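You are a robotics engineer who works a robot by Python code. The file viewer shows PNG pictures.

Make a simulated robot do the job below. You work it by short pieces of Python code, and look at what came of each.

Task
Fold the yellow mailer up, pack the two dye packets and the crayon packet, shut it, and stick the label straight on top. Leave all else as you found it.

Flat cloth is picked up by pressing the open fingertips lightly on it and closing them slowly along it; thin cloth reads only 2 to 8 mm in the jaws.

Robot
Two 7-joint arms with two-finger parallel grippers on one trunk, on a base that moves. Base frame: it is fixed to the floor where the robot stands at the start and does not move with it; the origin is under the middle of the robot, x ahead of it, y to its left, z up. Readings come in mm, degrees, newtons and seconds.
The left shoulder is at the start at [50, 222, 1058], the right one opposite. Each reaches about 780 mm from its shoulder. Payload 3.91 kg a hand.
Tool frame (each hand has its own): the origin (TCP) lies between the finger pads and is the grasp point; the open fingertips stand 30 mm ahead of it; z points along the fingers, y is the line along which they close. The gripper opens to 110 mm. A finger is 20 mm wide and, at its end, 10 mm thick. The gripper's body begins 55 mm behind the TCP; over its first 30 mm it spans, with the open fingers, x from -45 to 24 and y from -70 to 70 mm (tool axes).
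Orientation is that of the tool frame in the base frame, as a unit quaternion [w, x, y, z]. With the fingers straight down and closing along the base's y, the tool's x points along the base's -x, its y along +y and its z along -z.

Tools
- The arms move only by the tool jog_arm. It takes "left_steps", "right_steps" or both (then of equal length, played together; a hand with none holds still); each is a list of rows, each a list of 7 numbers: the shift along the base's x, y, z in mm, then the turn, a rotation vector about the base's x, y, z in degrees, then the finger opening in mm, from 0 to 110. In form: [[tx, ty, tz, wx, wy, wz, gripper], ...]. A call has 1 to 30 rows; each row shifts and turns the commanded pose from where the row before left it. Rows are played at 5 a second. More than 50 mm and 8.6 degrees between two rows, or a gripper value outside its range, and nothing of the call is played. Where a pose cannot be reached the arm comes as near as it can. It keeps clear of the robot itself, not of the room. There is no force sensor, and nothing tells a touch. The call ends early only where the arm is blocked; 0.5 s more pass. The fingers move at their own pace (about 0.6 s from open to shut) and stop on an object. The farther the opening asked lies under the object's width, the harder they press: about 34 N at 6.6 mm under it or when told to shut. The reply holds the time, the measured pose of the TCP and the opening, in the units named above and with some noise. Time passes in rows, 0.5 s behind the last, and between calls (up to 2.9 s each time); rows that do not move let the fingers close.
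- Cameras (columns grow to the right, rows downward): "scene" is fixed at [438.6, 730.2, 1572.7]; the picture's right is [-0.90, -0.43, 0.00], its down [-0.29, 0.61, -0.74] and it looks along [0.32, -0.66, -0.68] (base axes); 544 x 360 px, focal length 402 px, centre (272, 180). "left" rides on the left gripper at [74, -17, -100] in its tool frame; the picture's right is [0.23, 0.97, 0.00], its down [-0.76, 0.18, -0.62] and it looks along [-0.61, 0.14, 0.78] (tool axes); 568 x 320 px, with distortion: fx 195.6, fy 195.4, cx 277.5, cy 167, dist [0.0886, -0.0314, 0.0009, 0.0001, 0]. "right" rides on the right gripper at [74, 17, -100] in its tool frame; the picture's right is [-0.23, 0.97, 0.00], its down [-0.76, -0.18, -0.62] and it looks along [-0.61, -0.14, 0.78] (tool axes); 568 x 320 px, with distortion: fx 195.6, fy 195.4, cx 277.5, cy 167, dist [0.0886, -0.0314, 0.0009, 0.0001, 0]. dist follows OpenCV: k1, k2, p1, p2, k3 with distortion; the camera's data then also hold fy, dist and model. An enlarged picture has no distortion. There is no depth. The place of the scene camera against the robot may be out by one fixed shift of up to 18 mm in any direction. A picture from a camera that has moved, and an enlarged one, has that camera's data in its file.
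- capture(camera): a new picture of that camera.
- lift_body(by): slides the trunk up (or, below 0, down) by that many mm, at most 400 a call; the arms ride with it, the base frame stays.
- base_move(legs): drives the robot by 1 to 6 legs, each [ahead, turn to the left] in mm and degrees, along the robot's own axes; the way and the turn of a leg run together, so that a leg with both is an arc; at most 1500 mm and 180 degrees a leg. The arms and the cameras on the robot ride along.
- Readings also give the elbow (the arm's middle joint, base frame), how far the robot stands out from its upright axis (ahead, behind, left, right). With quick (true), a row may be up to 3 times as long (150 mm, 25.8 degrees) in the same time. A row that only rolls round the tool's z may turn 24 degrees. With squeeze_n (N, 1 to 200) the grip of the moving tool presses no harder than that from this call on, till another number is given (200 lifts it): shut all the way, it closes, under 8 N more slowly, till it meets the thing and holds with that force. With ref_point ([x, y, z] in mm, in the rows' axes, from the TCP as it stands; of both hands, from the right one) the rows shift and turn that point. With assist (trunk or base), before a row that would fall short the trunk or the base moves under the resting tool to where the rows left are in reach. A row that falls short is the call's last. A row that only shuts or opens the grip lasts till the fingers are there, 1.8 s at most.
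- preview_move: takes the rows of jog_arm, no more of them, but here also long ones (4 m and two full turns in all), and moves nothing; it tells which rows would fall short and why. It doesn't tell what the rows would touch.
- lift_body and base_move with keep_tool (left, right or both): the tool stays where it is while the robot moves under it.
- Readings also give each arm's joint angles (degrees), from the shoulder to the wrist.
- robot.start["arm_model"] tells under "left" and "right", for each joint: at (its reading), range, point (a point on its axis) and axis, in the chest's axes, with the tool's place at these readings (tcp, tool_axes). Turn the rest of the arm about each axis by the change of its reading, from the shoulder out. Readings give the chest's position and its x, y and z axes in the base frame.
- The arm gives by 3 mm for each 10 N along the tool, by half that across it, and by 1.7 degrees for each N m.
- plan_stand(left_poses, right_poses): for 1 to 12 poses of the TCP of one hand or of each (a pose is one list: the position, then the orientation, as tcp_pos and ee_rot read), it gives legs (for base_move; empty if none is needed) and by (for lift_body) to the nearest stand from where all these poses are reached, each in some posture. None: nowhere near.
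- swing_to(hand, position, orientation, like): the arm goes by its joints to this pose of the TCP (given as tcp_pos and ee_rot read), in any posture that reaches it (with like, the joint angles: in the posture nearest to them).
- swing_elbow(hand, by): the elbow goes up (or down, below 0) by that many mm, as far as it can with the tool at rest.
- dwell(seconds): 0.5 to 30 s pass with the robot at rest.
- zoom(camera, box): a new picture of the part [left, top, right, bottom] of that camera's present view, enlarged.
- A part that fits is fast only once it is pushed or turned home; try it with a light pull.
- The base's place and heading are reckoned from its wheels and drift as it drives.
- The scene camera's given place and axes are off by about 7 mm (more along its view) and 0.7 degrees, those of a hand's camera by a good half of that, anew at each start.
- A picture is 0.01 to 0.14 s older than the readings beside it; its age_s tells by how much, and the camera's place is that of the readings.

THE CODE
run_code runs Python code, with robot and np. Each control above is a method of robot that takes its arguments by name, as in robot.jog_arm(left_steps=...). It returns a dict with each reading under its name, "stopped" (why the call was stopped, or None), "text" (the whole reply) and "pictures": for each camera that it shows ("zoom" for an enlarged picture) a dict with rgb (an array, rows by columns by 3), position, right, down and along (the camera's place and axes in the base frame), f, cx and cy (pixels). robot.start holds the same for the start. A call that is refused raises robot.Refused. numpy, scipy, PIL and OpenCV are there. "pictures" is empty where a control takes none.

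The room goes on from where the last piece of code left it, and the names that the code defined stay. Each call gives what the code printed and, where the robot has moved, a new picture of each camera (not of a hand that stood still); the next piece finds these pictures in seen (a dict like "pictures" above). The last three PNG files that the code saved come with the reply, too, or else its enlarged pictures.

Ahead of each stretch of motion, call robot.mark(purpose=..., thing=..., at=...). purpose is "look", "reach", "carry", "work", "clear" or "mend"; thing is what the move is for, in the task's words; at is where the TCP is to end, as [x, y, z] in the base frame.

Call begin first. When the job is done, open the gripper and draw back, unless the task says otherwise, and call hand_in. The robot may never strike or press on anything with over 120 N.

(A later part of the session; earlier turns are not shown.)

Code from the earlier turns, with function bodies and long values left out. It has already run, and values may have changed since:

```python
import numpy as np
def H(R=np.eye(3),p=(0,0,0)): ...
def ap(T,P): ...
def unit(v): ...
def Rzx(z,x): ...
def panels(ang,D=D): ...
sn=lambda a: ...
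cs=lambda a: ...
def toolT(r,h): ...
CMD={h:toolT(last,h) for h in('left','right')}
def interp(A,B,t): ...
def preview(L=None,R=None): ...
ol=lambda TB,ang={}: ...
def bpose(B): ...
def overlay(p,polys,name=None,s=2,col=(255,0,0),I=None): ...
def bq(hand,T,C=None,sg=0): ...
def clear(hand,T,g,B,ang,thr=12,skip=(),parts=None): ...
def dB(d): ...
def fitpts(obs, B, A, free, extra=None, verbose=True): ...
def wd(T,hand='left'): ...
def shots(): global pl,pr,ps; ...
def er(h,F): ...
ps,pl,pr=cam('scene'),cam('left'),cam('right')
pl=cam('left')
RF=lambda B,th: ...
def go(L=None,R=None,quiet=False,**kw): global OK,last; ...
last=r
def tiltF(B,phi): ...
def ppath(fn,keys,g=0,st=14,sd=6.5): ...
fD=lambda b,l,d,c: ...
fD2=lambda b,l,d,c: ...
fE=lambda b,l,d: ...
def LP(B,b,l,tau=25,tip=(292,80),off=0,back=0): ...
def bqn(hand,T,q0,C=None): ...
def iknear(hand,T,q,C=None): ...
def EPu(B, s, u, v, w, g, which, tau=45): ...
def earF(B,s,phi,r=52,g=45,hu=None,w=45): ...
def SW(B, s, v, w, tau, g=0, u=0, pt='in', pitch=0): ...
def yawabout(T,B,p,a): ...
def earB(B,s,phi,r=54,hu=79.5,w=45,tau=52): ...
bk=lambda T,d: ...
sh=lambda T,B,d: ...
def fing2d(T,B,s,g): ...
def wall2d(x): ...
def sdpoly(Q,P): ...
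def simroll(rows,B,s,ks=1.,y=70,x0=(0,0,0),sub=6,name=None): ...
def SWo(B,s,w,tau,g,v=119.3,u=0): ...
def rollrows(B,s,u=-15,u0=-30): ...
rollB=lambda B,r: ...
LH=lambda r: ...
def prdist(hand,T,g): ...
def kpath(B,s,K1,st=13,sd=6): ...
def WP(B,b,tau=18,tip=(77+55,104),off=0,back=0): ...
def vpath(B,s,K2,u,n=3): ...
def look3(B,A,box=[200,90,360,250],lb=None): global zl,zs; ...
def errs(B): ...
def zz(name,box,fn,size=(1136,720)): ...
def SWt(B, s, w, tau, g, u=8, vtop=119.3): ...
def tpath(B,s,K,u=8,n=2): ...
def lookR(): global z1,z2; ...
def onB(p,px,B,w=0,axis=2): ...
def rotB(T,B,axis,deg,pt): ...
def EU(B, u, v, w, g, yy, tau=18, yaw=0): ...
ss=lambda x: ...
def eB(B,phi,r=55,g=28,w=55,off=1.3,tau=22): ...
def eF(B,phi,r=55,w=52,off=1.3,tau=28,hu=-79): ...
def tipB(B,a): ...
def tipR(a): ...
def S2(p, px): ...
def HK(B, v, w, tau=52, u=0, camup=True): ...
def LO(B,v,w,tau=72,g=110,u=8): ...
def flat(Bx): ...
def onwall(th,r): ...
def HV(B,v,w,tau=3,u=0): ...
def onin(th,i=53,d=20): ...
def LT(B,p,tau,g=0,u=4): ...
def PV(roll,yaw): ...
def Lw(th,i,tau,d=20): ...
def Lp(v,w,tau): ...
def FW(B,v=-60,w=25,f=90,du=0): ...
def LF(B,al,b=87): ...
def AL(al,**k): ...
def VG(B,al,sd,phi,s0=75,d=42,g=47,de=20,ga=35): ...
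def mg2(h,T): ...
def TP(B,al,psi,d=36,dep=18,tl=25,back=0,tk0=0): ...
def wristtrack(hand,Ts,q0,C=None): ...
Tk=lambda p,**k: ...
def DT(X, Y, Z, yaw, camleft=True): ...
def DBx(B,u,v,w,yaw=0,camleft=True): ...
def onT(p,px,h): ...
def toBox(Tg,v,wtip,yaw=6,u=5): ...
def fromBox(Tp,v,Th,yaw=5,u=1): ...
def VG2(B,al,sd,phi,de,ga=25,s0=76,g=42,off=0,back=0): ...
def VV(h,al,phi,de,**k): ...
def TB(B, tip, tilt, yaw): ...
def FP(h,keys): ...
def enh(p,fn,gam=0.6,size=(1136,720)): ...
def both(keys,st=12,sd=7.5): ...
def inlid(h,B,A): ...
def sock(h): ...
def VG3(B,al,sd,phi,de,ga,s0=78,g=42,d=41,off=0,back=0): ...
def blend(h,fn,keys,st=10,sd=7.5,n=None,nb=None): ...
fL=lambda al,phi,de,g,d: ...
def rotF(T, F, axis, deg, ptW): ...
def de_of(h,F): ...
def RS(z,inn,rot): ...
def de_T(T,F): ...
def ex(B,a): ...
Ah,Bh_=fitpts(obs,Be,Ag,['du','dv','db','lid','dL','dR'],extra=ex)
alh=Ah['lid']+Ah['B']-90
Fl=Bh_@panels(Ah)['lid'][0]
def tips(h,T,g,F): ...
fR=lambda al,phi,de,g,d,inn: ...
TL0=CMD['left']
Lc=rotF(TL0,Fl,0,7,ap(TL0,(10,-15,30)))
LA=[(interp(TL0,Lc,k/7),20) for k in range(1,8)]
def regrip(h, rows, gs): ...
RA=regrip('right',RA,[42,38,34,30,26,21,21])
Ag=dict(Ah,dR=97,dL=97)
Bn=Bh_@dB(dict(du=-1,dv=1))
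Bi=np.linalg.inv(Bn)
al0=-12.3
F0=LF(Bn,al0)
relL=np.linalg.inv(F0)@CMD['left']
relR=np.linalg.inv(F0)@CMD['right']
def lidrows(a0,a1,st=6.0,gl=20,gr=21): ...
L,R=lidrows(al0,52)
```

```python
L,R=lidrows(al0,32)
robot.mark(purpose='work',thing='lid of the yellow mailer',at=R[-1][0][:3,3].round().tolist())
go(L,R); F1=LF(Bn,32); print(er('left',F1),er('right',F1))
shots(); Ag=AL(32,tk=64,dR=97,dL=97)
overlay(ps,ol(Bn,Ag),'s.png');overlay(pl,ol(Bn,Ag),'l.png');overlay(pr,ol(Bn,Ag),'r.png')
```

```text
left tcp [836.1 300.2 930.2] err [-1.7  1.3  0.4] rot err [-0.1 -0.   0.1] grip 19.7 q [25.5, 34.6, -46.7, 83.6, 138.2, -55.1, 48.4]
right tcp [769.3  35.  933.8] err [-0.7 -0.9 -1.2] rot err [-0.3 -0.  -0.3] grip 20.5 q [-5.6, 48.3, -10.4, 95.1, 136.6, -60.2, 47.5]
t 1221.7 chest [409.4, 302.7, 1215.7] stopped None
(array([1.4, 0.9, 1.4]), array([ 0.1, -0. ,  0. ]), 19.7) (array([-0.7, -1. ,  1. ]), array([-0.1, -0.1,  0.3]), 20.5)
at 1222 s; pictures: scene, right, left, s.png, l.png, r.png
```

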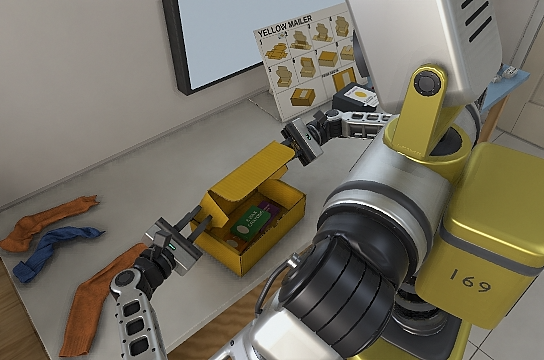

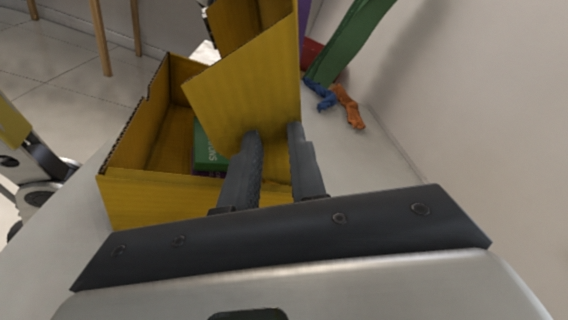

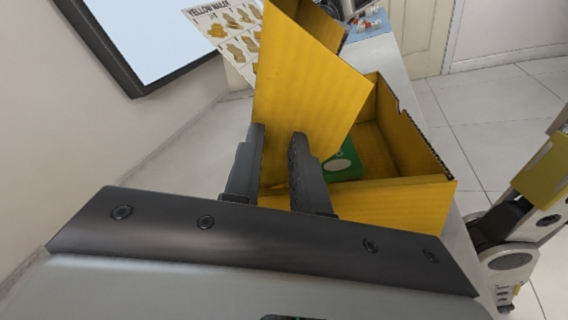

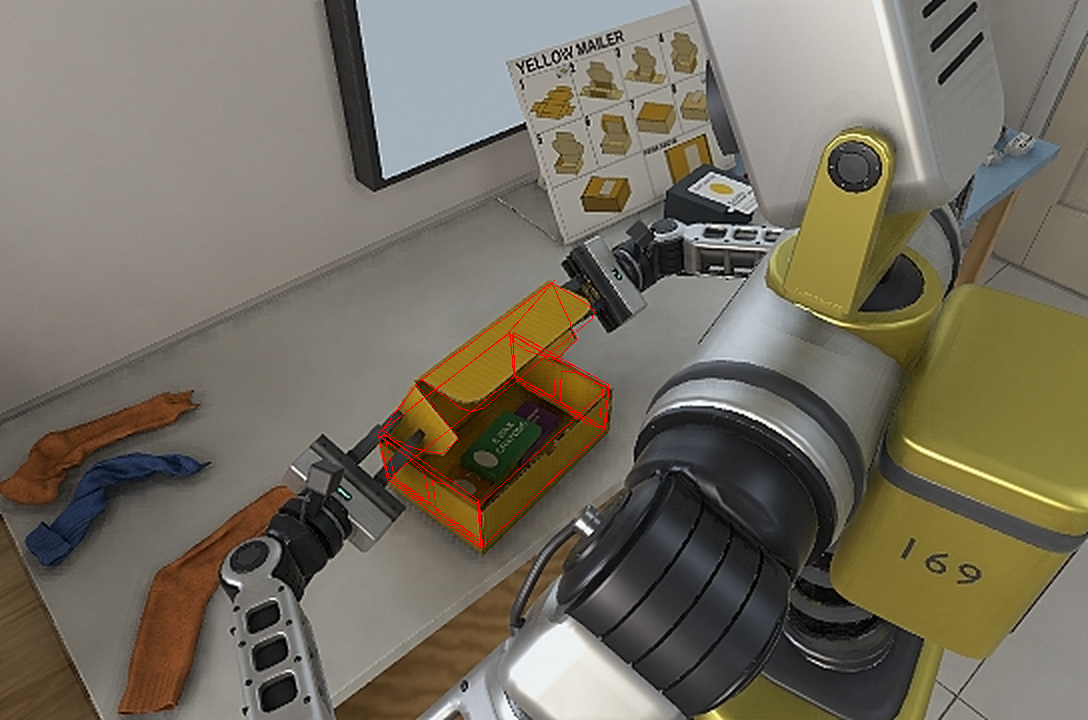

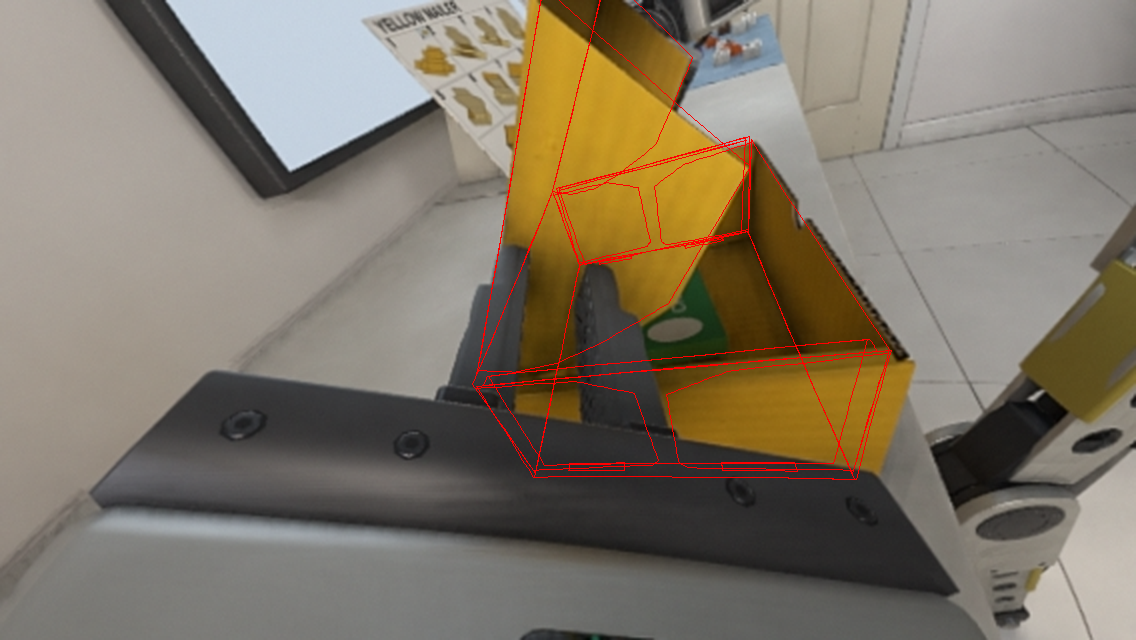

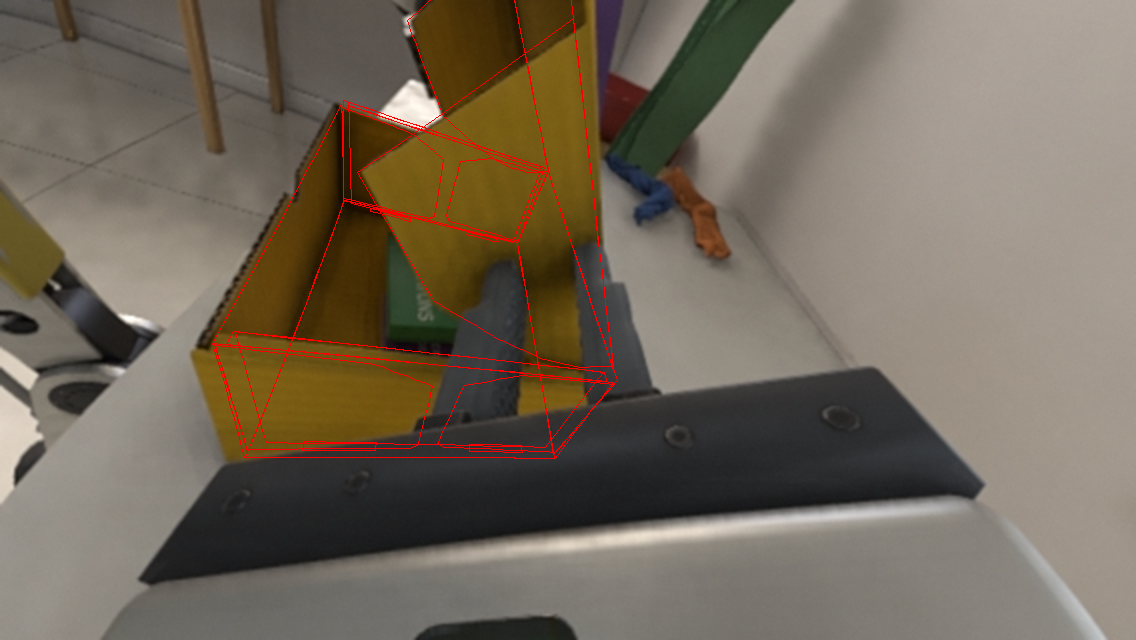

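```python
L,R=lidrows(32,51,st=5)
robot.mark(purpose='work',thing='lid of the yellow mailer',at=R[-1][0][:3,3].round().tolist())
go(L,R); F1=LF(Bn,51); print(er('left',F1),er('right',F1))
shots()
def WG(B,al,tau,a=35,t=38,v=0,extra=0,back=0,camleft=False,roll=0):
    """fingertips astride the lid/tuck corner: rear pad corner on the lid, front one on the tuck; returns pose, opening"""
    p1=np.array([305-a,v,-1.3]); p2=np.array([305+t*cs(tau)+1.3*sn(tau),v,t*sn(tau)-1.3*cs(tau)])
    c=unit(p2-p1); f=np.array([-c[2],0,c[0]]); x=np.array([0,1. if camleft else -1.,0])
    return LF(B,al)@H(Rzx(f,x),(p1+p2)/2-f*(30+back)),np.linalg.norm(p2-p1)+extra
for al,tau in[(50,64),(54,90),(58,112),(72,104)]:
    for v in(0,40):
        T,g=WG(Bn,al,tau,v=v); M=Bi@T; print(al,tau,v,round(g),M[:3,3].round(),M[:3,2].round(2),'L',bq('left',T,sg=-1),round(wd(T)))
    T,g=WG(Bn,al,tau,camleft=True); print('    R',bq('right',T,sg=-1),round(wd(T,'right')))
```

```text
left tcp [824.6 303.7 908.8] err [-0.8  1.8  0.1] rot err [-0.3 -0.1  0. ] grip 19.7 q [20.1, 30.4, -41.1, 79.4, 136.4, -61.0, 25.7]
right tcp [757.3  37.9 911.3] err [ 1.2 -1.3 -1. ] rot err [-0. -0. -0.] grip 20.4 q [-8.7, 40.6, -6.0, 91.0, 134.4, -65.9, 25.1]
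t 1223.0 chest [409.4, 302.7, 1215.8] stopped None
(array([1. , 1.5, 0.6]), array([ 0.2, -0.1,  0.1]), 19.7) (array([-1.8, -1. , -0.2]), array([ 0., -0.,  0.]), 20.4)
50 64 0 63 [-34.   0. 186.] [-0.1 -0.  -1. ] L (11, [118, -11, -127, 89, 133, -56, 157]) 447
50 64 40 63 [-34.  40. 186.] [-0.1 -0.  -1. ] L (16, [121, -7, -131, 95, 135, -52, 154]) 424
    R (7, [127, 13, -140, 114, 126, -46, 163]) 354
54 90 0 53 [-43.   0. 171.] [ 0.2  0.  -1. ] L (1, [113, -8, -119, 103, 95, -56, -170]) 397
54 90 40 53 [-43.  40. 171.] [ 0.2  0.  -1. ] L (1, [116, -2, -123, 109, 94, -52, -171]) 371
    R (13, [119, 18, -131, 126, 84, -53, -159]) 300
58 112 0 43 [-48.  -0. 157.] [ 0.5  0.  -0.9] L (16, [101, -7, -115, 111, 64, -73, -151]) 364
58 112 40 43 [-48.  40. 157.] [ 0.5  0.  -0.9] L (22, [104, -1, -118, 118, 62, -70, -150]) 336
    R (10, [118, 8, -135, 134, 59, -60, -130]) 268
72 104 0 47 [-64.  -0. 125.] [ 0.6  0.  -0.8] L (17, [84, -6, -114, 114, 42, -90, -148]) 354
72 104 40 47 [-64.  40. 125.] [ 0.6  0.  -0.8] L (23, [87, 1, -117, 121, 40, -88, -146]) 325
    R (9, [105, 3, -137, 135, 44, -79, -118]) 262
at 1223 s; pictures: scene, right, left, s.png, l.png, r.png
```

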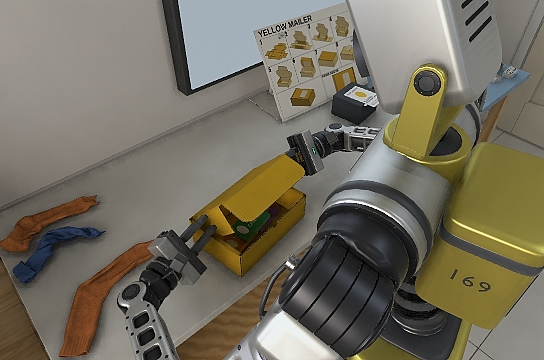

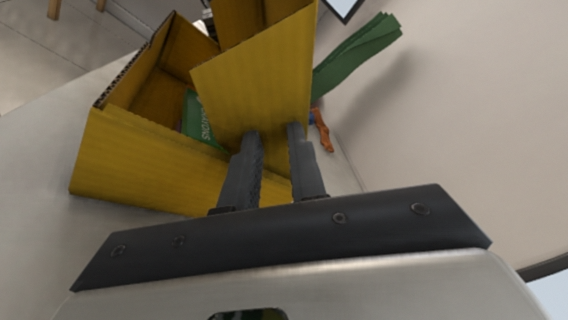

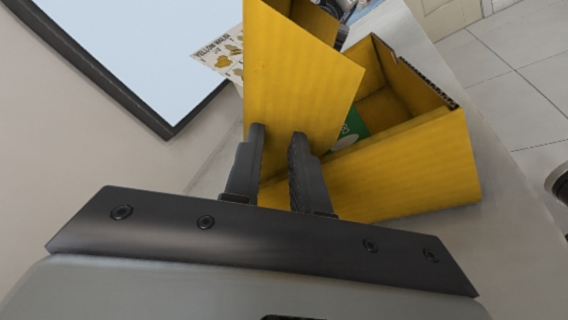

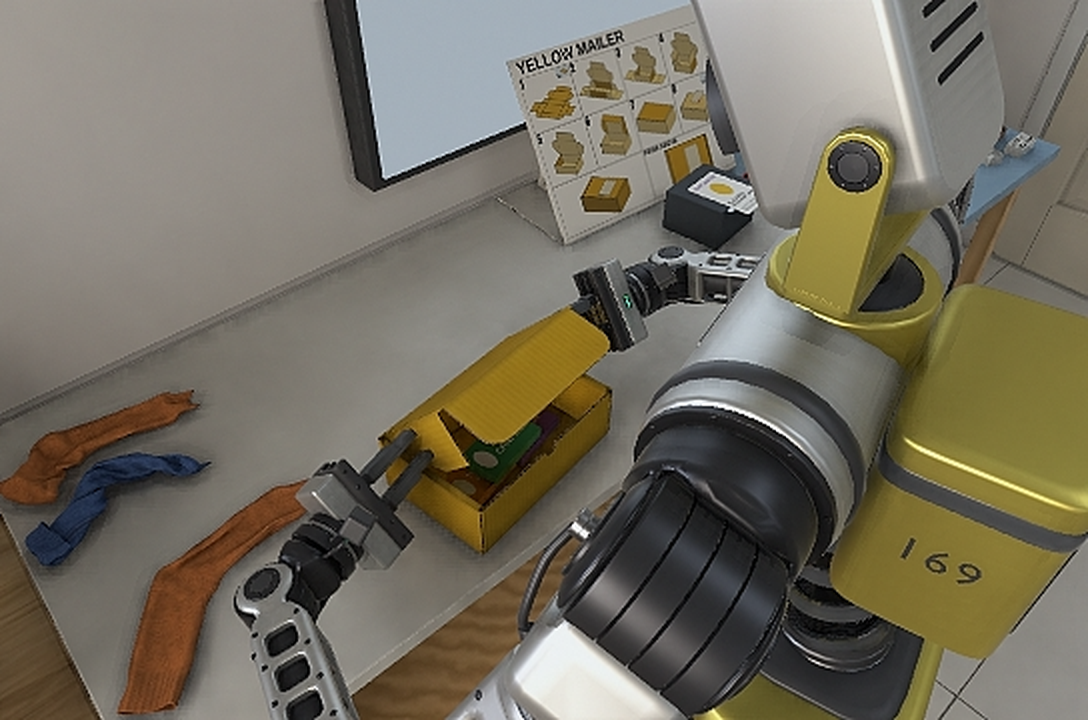

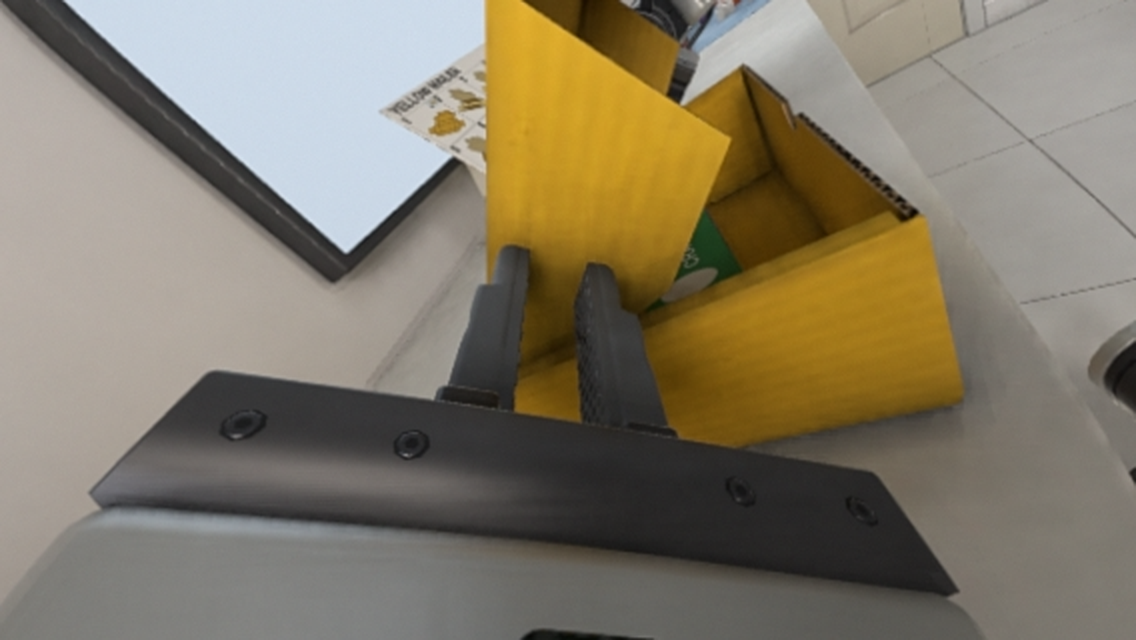

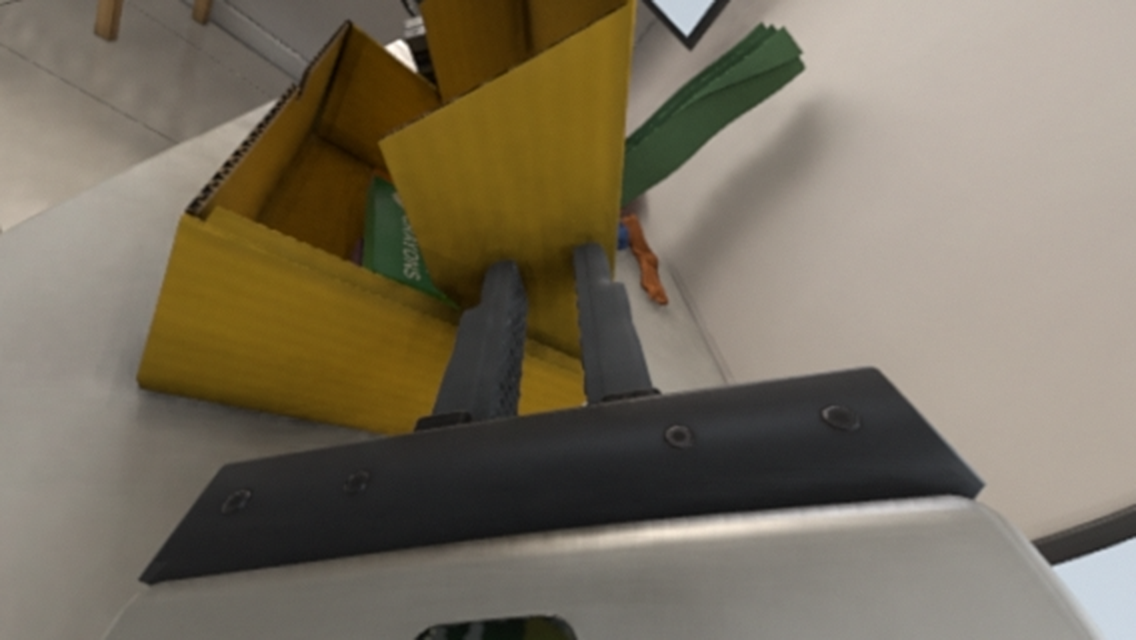

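```python
obs=[(pl,(731,139),'dL',(275.5,177)),(pl,(924,216),'oL',(-77.5,198)),(pl,(963,402),'base',(-77.5,118.8)),(pl,(743,65),'oR',(-77.5,-198)),(pl,(777,168),'base',(-75,-110)),(pl,(679,42),'dR',(275.5,-177)),
(pr,(379,143),'dR',(275.5,-177)),(pr,(184,213),'oR',(-77.5,-198)),(pr,(137,384),'base',(-77.5,-118.8)),(pr,(348,19),'oL',(-77.5,198)),(pr,(314,132),'base',(-75,110)),
(ps,(611,390),'oR',(-77.5,-197)),(ps,(483,553),'base',(-77,117.5)),(ps,(442,409),'lid',(305,108.5)),(ps,(568,308),'lid',(305,-108.5)),(ps,(468,466),'dL',(275.5,177)),(ps,(379,438),'oL',(77.5,197))]
Ak,Bk=fitpts(obs,Bn,AL(45,tk=64,dL=97,dR=97),['du','dv','db','lid','dL','dR']); alk=Ak['lid']+Ak['B']-90; print(alk,bpose(Bk))
Ak2,Bk2=fitpts(obs,Bn,AL(45,tk=64,dL=97,dR=97),['du','dv','db','dw','rx','ry','lid','dL','dR'])
Fk=LF(Bk,alk)
for h in('left','right'): print(h,tips(h,toolT(last,h),last[h+'_gripper_width'],Fk).tolist(),de_T(CMD[h],Fk))
overlay(ps,ol(Bk,Ak),'s.png');overlay(pl,ol(Bk,Ak),'l.png');overlay(pr,ol(Bk,Ak),'r.png')
```

```text
{'du': -3.6, 'dv': 2.5, 'db': 0.2, 'lid': 46.3, 'dL': 91.9, 'dR': 85.5} res [  4. -14. -14. -10.  -4.  -3.  -1.  -4.   0.  -0.   1.  -9.  -8.  -1.  14.  -8.   7.  -3.   3.  -3.  -2.  -2.  -2.  -2.  -1.  -1.  -4.   1.   3.
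  -3.  -2.   0.   0.   1.]
43.30000000000001 [654.4 456.7   8.8 803.6]
{'du': -4.9, 'dv': 2.0, 'db': 0.1, 'dw': -4.3, 'rx': -0.0, 'ry': 1.1, 'lid': 46.0, 'dL': 92.8, 'dR': 92.0} res [  1.  -3. -15.  -0.   1.   1.  -0.  -0.   3.   2.   1.  -2.  -4.  -1.  12.   1.  -0.   1.   2.   2.  -5.   0.  -2.  -0.   0.   1.  -6.   2.   2.
  -2.  -2.   0.   1.   4.]
left [[71.5, -7.0, 45.7], [72.6, -5.7, 35.9], [74.9, -3.0, 16.5], [76.1, -1.6, 6.6]] -8.2
right [[72.0, -2.5, 47.0], [73.7, -1.3, 37.2], [77.0, 1.2, 17.3], [78.7, 2.5, 7.5]] -8.7
at 1223 s; pictures: s.png, l.png, r.png
```

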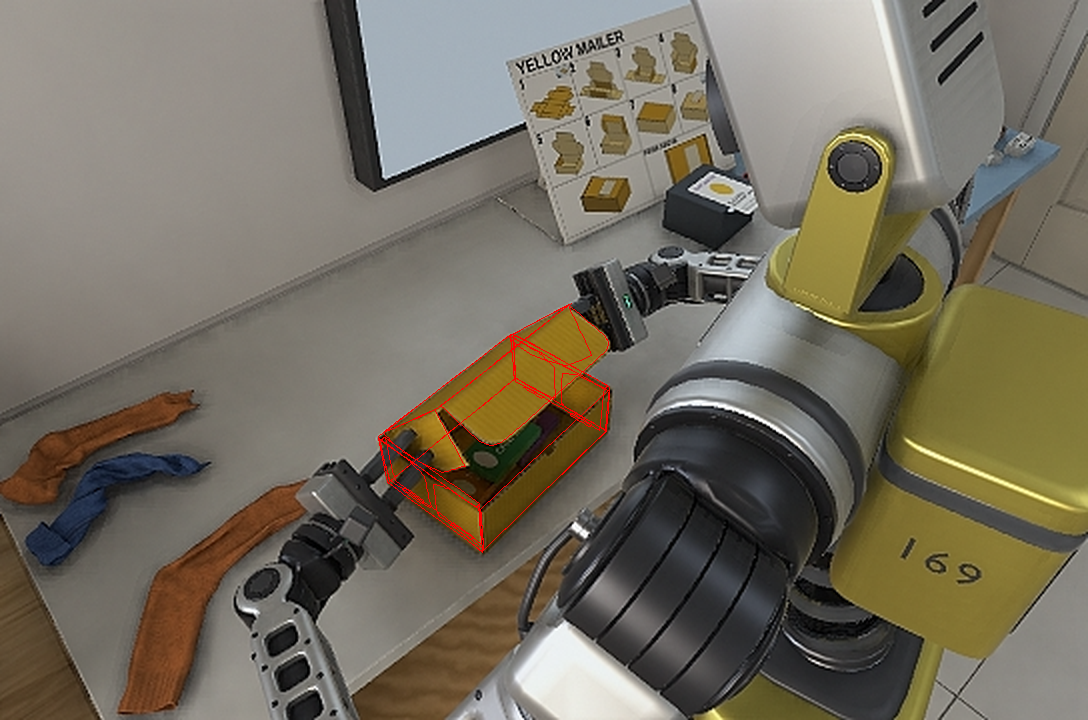

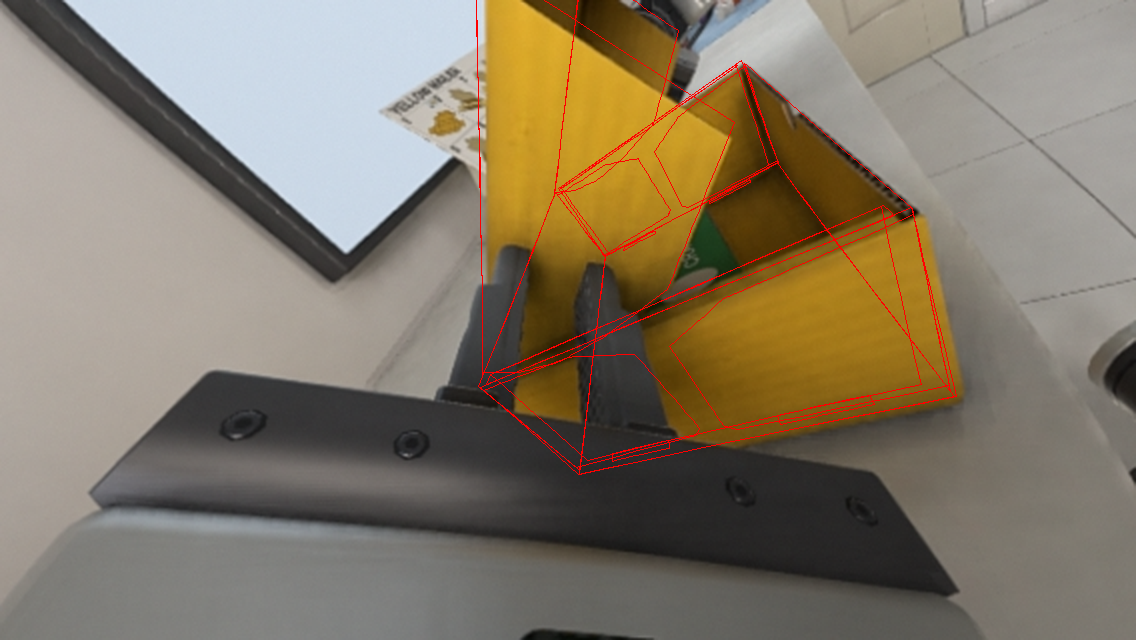

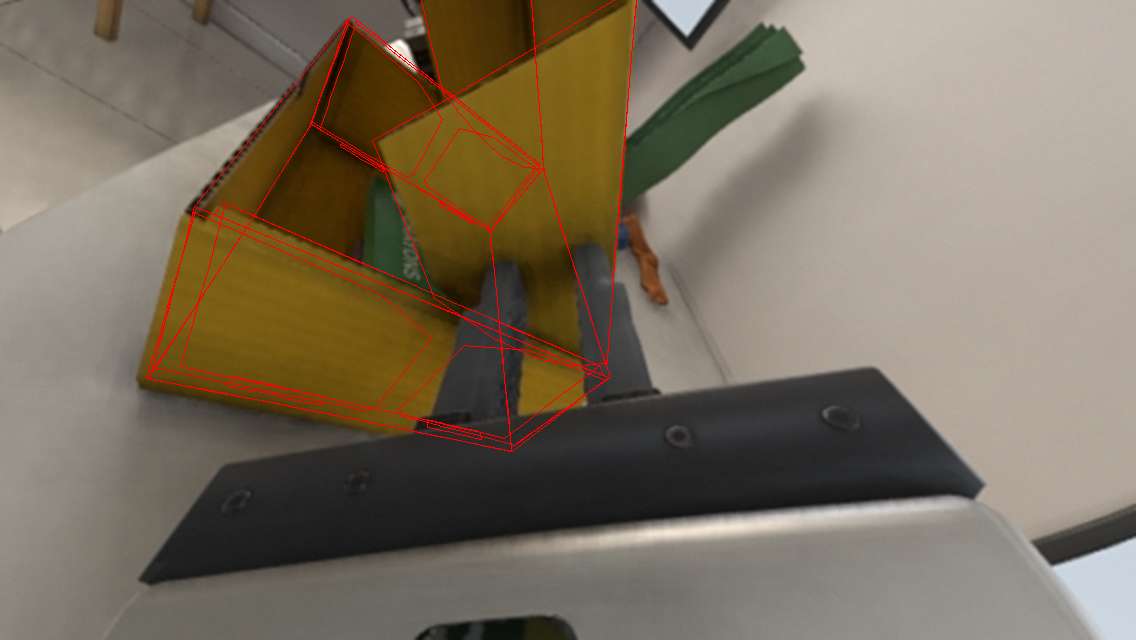

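```python
Bn=Bk@dB(dict(du=-1)); Bi=np.linalg.inv(Bn)
TR0=CMD['right']; g0=21; pc=ap(TR0,(10,-g0/2,30))
def RV(rot,g,dy=0,dz=0,ds=0): return sh(rotF(TR0@H(np.eye(3),(0,(g-g0)/2,0)),Fk,0,rot,pc),Fk,[ds,dy,dz])
keys=[(-3,26,1),(-4,32,1.2),(-4,38,1.2),(-3,44,1.2),(2,48,1.2),(9,48,1.2),(16,48,1.2),(21,48,1.2),(22,43,1.2,0.5),(23,38,1,1)]
keys2=[(28,38,-2,1),(32,38,-4.5,1)]
for k in keys+keys2: T=RV(*k); print(k,de_T(T,Fk),tips('right',T,k[1],Fk)[1:3].tolist(),clear('right',T,k[1],Bn,AL(alk,tk=64,dL=92,dR=92),8,skip=('dR','lid')))
def WG(B,al,tau,a=35,t=38,v=20,extra=0,back=0,tilt=40,sd=1):
    """fingertips astride the lid/tuck corner; fingers lean by tilt from the bisector toward the far side; returns pose, opening"""
    p1=np.array([305-a,v,-1.3]); p2=np.array([305+t*cs(tau)+1.3*sn(tau),v,t*sn(tau)-1.3*cs(tau)])
    c=unit(p2-p1); f0=np.array([-c[2],0,c[0]]); y=np.array([0,-sd,0.]); f=f0*cs(tilt)+y*sn(tilt); x=y*cs(tilt)-f0*sn(tilt)
    return LF(B,al)@H(Rzx(f,x),(p1+p2)/2-f*30+x*10-f0*back),np.linalg.norm(p2-p1)+extra
for tilt in(35,50,65):
    print('tilt',tilt)
    for al,tau in[(45,64),(50,90),(56,112),(72,104),(88,90)]:
        T,g=WG(Bn,al,tau,v=40,tilt=tilt); M=Bi@T; print(al,tau,round(g),M[:3,3].round(),M[:3,2].round(2),bq('left',T,sg=-1),round(wd(T)),clear('left',T,g,Bn,AL(al,tk=tau,dL=90,dR=90),10,parts=('body','hous','cam')))
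```

```text
(-3, 26, 1) -11.7 [[75.3, -3.4, 37.9], [79.6, 1.2, 12.7]] [('f-', 'oR', 7), ('f-', 'sR', 7), ('f-', 'iR', 7)]
(-4, 32, 1.2) -12.7 [[75.3, -3.6, 37.9], [80.6, 2.6, 7.0]] [('f-', 'oR', 7), ('f-', 'sR', 7), ('f-', 'iR', 7)]
(-4, 38, 1.2) -12.7 [[75.3, -3.6, 37.9], [81.6, 3.7, 1.2]] [('f-', 'oR', 7), ('f-', 'sR', 7), ('f-', 'iR', 7)]
(-3, 44, 1.2) -11.7 [[75.3, -3.6, 37.9], [82.6, 4.1, -4.8]] [('f-', 'oR', 7), ('f-', 'sR', 7), ('f-', 'iR', 7)]
(2, 48, 1.2) -6.7 [[75.3, -3.6, 37.9], [83.2, 0.7, -9.2]] [('f-', 'sR', 8), ('f-', 'iR', 8)]
(9, 48, 1.2) 0.3 [[75.3, -3.6, 37.9], [83.2, -5.0, -9.4]] []
(16, 48, 1.2) 7.3 [[75.3, -3.6, 37.9], [83.2, -10.8, -8.9]] []
(21, 48, 1.2) 12.3 [[75.3, -3.6, 37.9], [83.2, -14.9, -8.0]] []
(22, 43, 1.2, 0.5) 13.3 [[75.3, -3.6, 38.4], [82.4, -14.4, -2.6]] []
(23, 38, 1, 1) 14.3 [[75.3, -3.4, 38.9], [81.6, -13.6, 2.9]] []
(28, 38, -2, 1) 19.3 [[75.3, -0.4, 38.9], [81.6, -13.7, 3.9]] []
(32, 38, -4.5, 1) 23.3 [[75.3, 2.1, 38.9], [81.6, -13.6, 4.9]] []
tilt 35
45 64 63 [-24.  49. 196.] [-0.2 -0.6 -0.8] (27, [100, 25, -115, 104, 126, -42, 144]) 392 []
50 90 53 [-36.  49. 180.] [ 0.1 -0.6 -0.8] (21, [37, 19, -48, 118, 59, -88, 151]) 336 []
56 112 43 [-46.  49. 162.] [ 0.3 -0.6 -0.7] (16, [103, 23, -128, 127, 28, -32, -143]) 295 []
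72 104 47 [-64.  49. 125.] [ 0.5 -0.6 -0.7] (13, [91, 22, -131, 130, 1, -48, -135]) 284 []
88 90 53 [-74.  49.  86.] [ 0.6 -0.6 -0.6] (17, [72, 27, -126, 126, -14, -55, -146]) 302 []
tilt 50
45 64 63 [-25.  57. 193.] [-0.1 -0.8 -0.6] (31, [90, 34, -110, 106, 132, -35, 131]) 383 []
50 90 53 [-36.  57. 176.] [ 0.1 -0.8 -0.6] (24, [89, 38, -112, 117, 97, -21, 147]) 340 []
56 112 43 [-44.  57. 159.] [ 0.3 -0.8 -0.6] (20, [93, 35, -126, 124, 11, -15, -143]) 311 []
72 104 47 [-62.  57. 122.] [ 0.4 -0.8 -0.5] (18, [83, 35, -128, 125, -21, -27, -130]) 306 []
88 90 53 [-71.  57.  84.] [ 0.5 -0.8 -0.5] (23, [64, 39, -118, 121, -31, -28, -142]) 325 [('body', 'oL', 8), ('body', 'sL', 9)]
tilt 65
45 64 63 [-26.  63. 188.] [-0.1 -0.9 -0.4] (34, [66, 41, -88, 106, 129, -38, 121]) 385 []
50 90 53 [-35.  63. 171.] [ 0.1 -0.9 -0.4] (31, [73, 44, -103, 112, 133, -20, 101]) 359 []
56 112 43 [-42.  63. 154.] [ 0.2 -0.9 -0.4] (28, [68, 45, -104, 116, 124, -9, 88]) 345 []
72 104 47 [-59.  63. 118.] [ 0.2 -0.9 -0.3] (28, [71, 42, -118, 115, -98, -10, -64]) 347 []
88 90 53 [-68.  63.  80.] [ 0.3 -0.9 -0.3] (28, [63, 41, -118, 110, -101, -16, -75]) 367 [('body', 'F', 6), ('body', 'eFL', 6), ('body', 'oL', 3), ('body', 'sL', 5), ('body', 'iL', 9)]
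at 1223 s; pictures: none, as the robot has not moved
```

```python
for tilt in(75,82):
    Ts=[WG(Bn,al,tau,v=55,tilt=tilt)[0] for al,tau in[(46,64),(50,90),(56,112),(69,106)]]; wristtrack('left',Ts,last['left_joint angles'])
rows=[RV(*k) for k in keys]; gs=[21]+[k[1] for k in keys]
Rr=[(T,g) for T,g in zip(rows+[rows[-1]],gs)]
robot.mark(purpose='work',thing='lid of the yellow mailer',at=rows[-1][:3,3].round().tolist())
preview(None,Rr); go(None,Rr); print(er('left',Fk),er('right',Fk))
shots()
overlay(ps,ol(Bn,Ak),'s.png');overlay(pl,ol(Bn,Ak),'l.png');overlay(pr,ol(Bn,Ak),'r.png')
```

```text
39 [24, 31, -39, 104, 105, -64, 124] 36 [20, 32, -38, 107, 102, -58, 106] 35 [15, 33, -38, 109, 101, -53, 86] 36 [9, 33, -38, 108, 102, -49, 70] 
41 [21, 31, -39, 102, 113, -61, 116] 41 [18, 31, -38, 103, 112, -58, 96] 41 [15, 32, -38, 103, 112, -55, 75] 42 [11, 31, -39, 101, 113, -54, 59] 
preview 11 rows: every row is in reach
left tcp [825.  303.9 906.5] err [-0.4  2.  -2.2] rot err [-0.1  0.1  0.3] grip 19.6 q [19.9, 30.5, -41.0, 79.3, 136.4, -60.8, 25.6]
right tcp [772.3  39.9 928.3] err [ 1.6 -4.8  1.9] rot err [ 0.3 -0.  -0.5] grip 38.3 q [8.7, 48.6, -17.8, 89.6, 123.8, -75.1, 35.7]
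t 1225.4 chest [409.4, 302.9, 1215.8] stopped None
(array([-1. ,  1.8,  2.1]), array([ 0.3,  0.1, -0.1]), 19.6) (array([-0.4, -4.3, -3.2]), array([-0.6,  0.1,  0.1]), 38.3)
at 1225 s; pictures: scene, right, s.png, l.png, r.png
```

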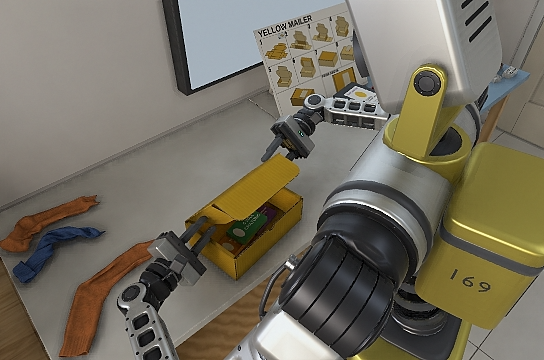

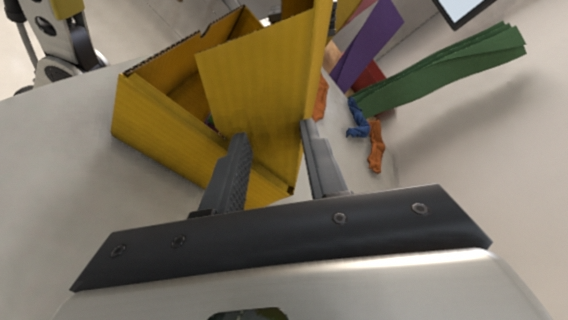

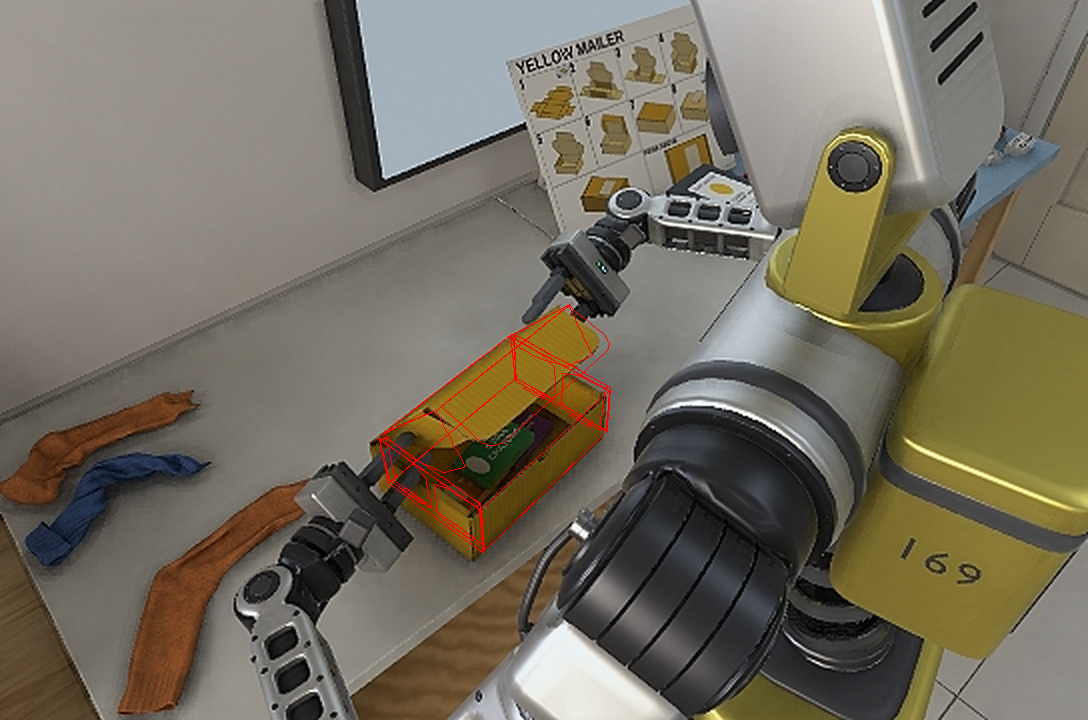

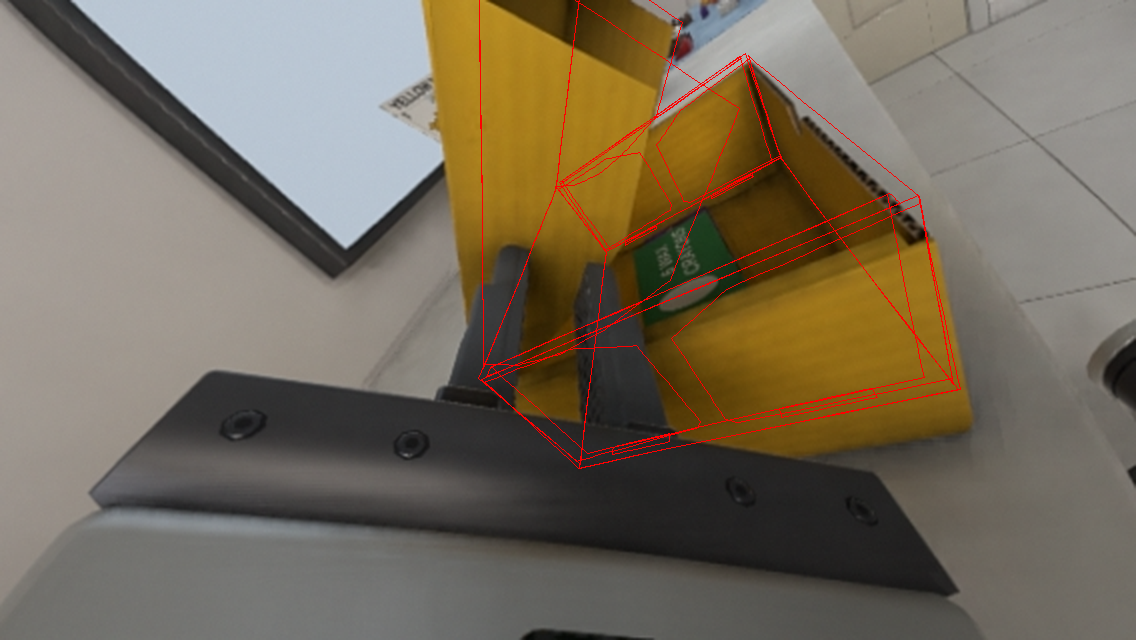

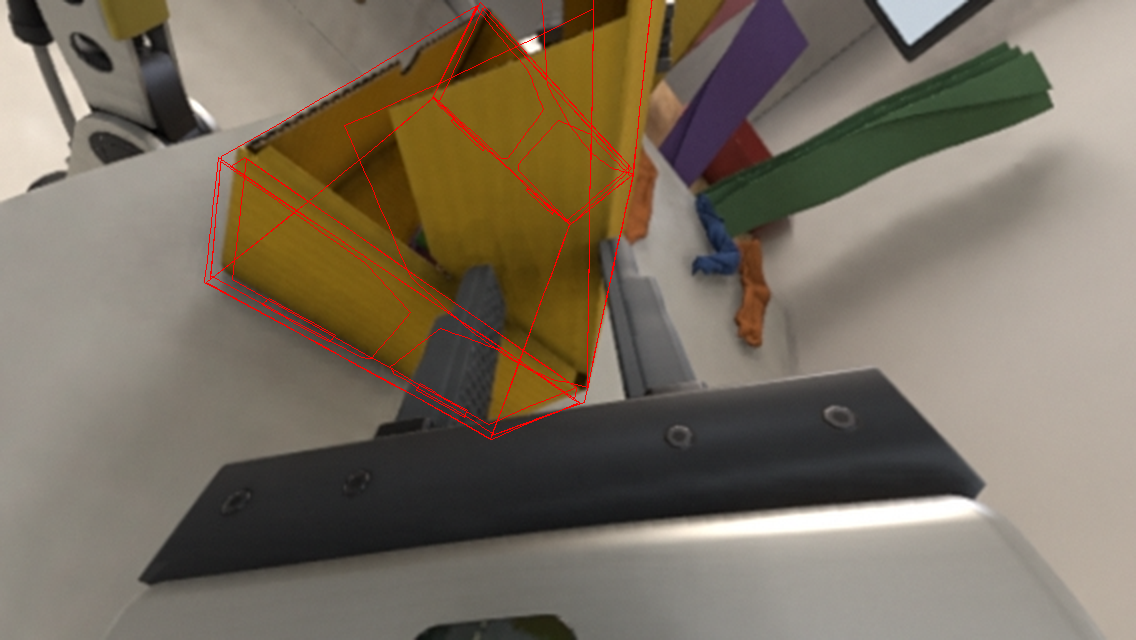

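```python
shots(); zz('right',[215,90,345,205],'z.png'); zz('left',[215,90,345,215],'z2.png')
```

```text
at 1225 s; pictures: r.png, z.png, z2.png
```

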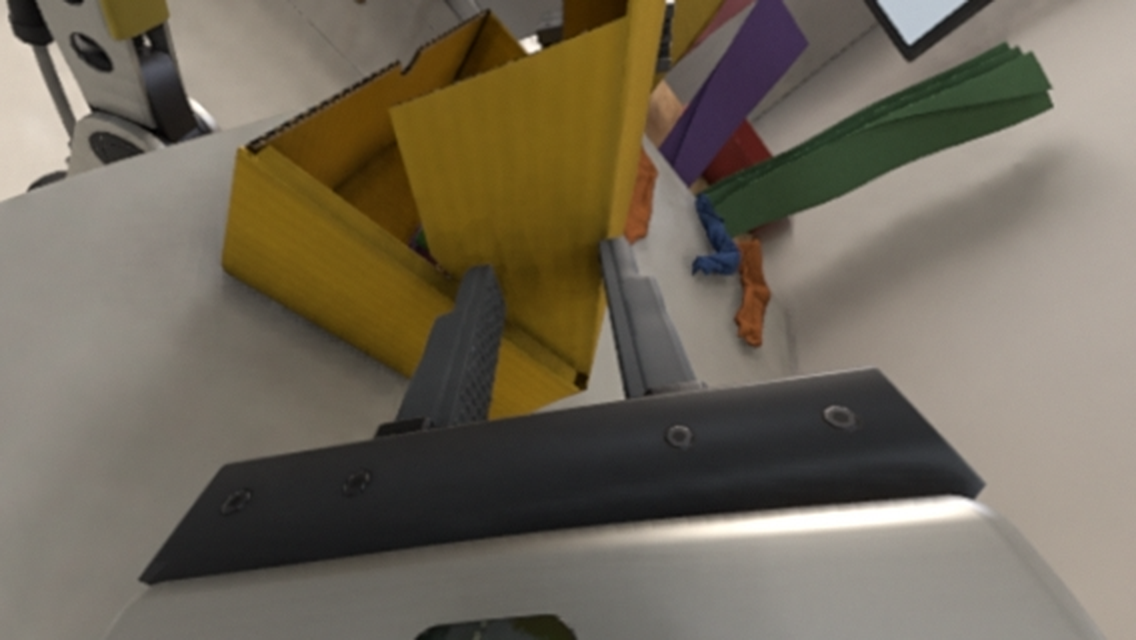

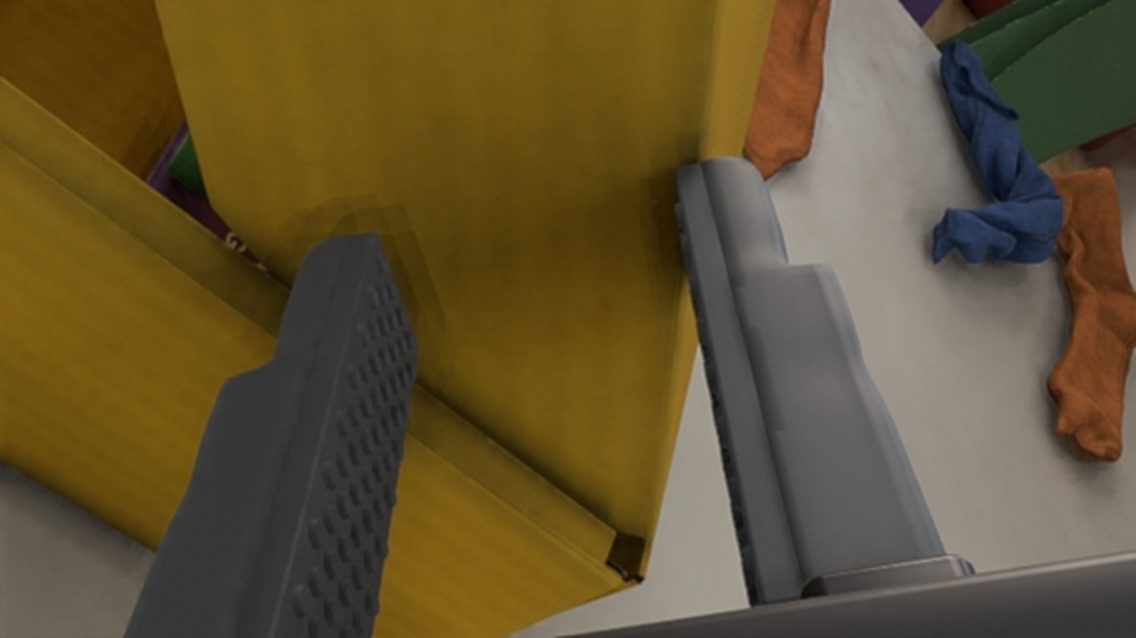

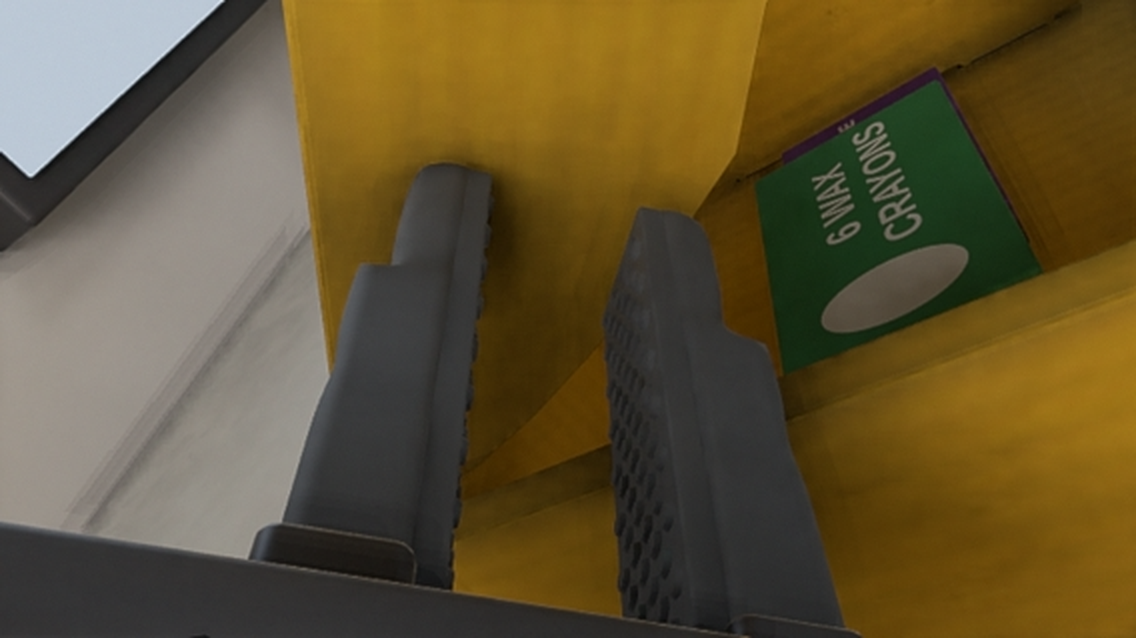

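```python
obs=[(pl,(658,90),'dL',(275.5,177)),(pl,(618,255),'dL',(221.5,177)),(pl,(935,238),'oL',(-79,198)),(pl,(973,429),'base',(-78.5,118.8)),(pl,(750,62),'oR',(-77.5,-198)),(pl,(779,160),'base',(-75,-110)),
(pr,(389,108),'dR',(275.5,-177)),(pr,(436,262),'dR',(221.5,-177)),(pr,(238,149),'oR',(-79,-198)),(pr,(222,268),'base',(-78.5,-118.8)),(pr,(487,9),'oL',(-77.5,198)),(pr,(587,389),'oR',(78.5,-198)),
(ps,(604,392),'oR',(-77.5,-197)),(ps,(472,560),'base',(-77,117.5)),(ps,(424,409),'lid',(305,108.5)),(ps,(555,308),'lid',(305,-108.5)),(ps,(370,442),'oL',(77.5,197))]
Am,Bm=fitpts(obs,Bn,AL(42,tk=64,dL=115,dR=90),['du','dv','db','lid','dL','dR']); alm=Am['lid']+Am['B']-90; print(alm,bpose(Bm))
Am2,Bm2=fitpts(obs,Bn,AL(42,tk=64,dL=115,dR=90),['du','dv','db','dw','rx','ry','lid','dL','dR'])
for B_,A_ in((Bm,Am),(Bm2,Am2)):
  Fm=B_@panels(A_)['lid'][0]
  for h in('left','right'): print(h,tips(h,toolT(last,h),last[h+'_gripper_width'],Fm).tolist(),de_T(CMD[h],Fm))
overlay(ps,ol(Bm,Am),'s.png');overlay(pl,ol(Bm,Am),'l.png');overlay(pr,ol(Bm,Am),'r.png')
```

```text
{'du': 3.7, 'dv': 12.5, 'db': -0.6, 'lid': 44.0, 'dL': 124.3, 'dR': 85.0} res [  1.  -6.   5. -13.  -8. -12.  -2.  -1.  -5.  -3.   1.  11.  -1.   0.  -2.  -4.  17.  -8.   8.  -1.   6.  -4.   3.  -5.  -2.   2.  -0.  -2.  -1.
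   2.   6.  -3.  -1.   1.]
41.0 [655.2 469.4   8.2 803.6]
{'du': 2.6, 'dv': 9.8, 'db': -0.5, 'dw': -3.8, 'rx': -0.8, 'ry': 0.2, 'lid': 42.6, 'dL': 125.2, 'dR': 84.7} res [ -0.  -1.   8. -12.  -3.  -0.   0.  -0.  -4.  -1.   3.  11.   0.   1.  -4.  -2.  11.  -3.   1.   4.  -0.   2.  -2.  -2.  -1.   2.   2.  -0.  -2.
   3.   4.  -4.   2.   4.]
left [[69.9, -19.3, 52.4], [71.4, -17.9, 42.6], [74.4, -15.0, 23.4], [76.0, -13.6, 13.7]] -8.9
right [[72.3, 15.8, 49.1], [74.3, 13.1, 39.6], [82.0, 2.9, 3.5], [84.1, 0.3, -5.9]] 14.4
left [[71.9, -18.1, 50.1], [73.8, -16.8, 40.3], [77.3, -14.2, 21.2], [79.1, -12.8, 11.5]] -8.4
right [[72.3, 14.6, 49.2], [74.6, 12.1, 39.8], [83.4, 2.4, 3.8], [85.7, -0.2, -5.6]] 13.5
at 1225 s; pictures: s.png, l.png, r.png
```

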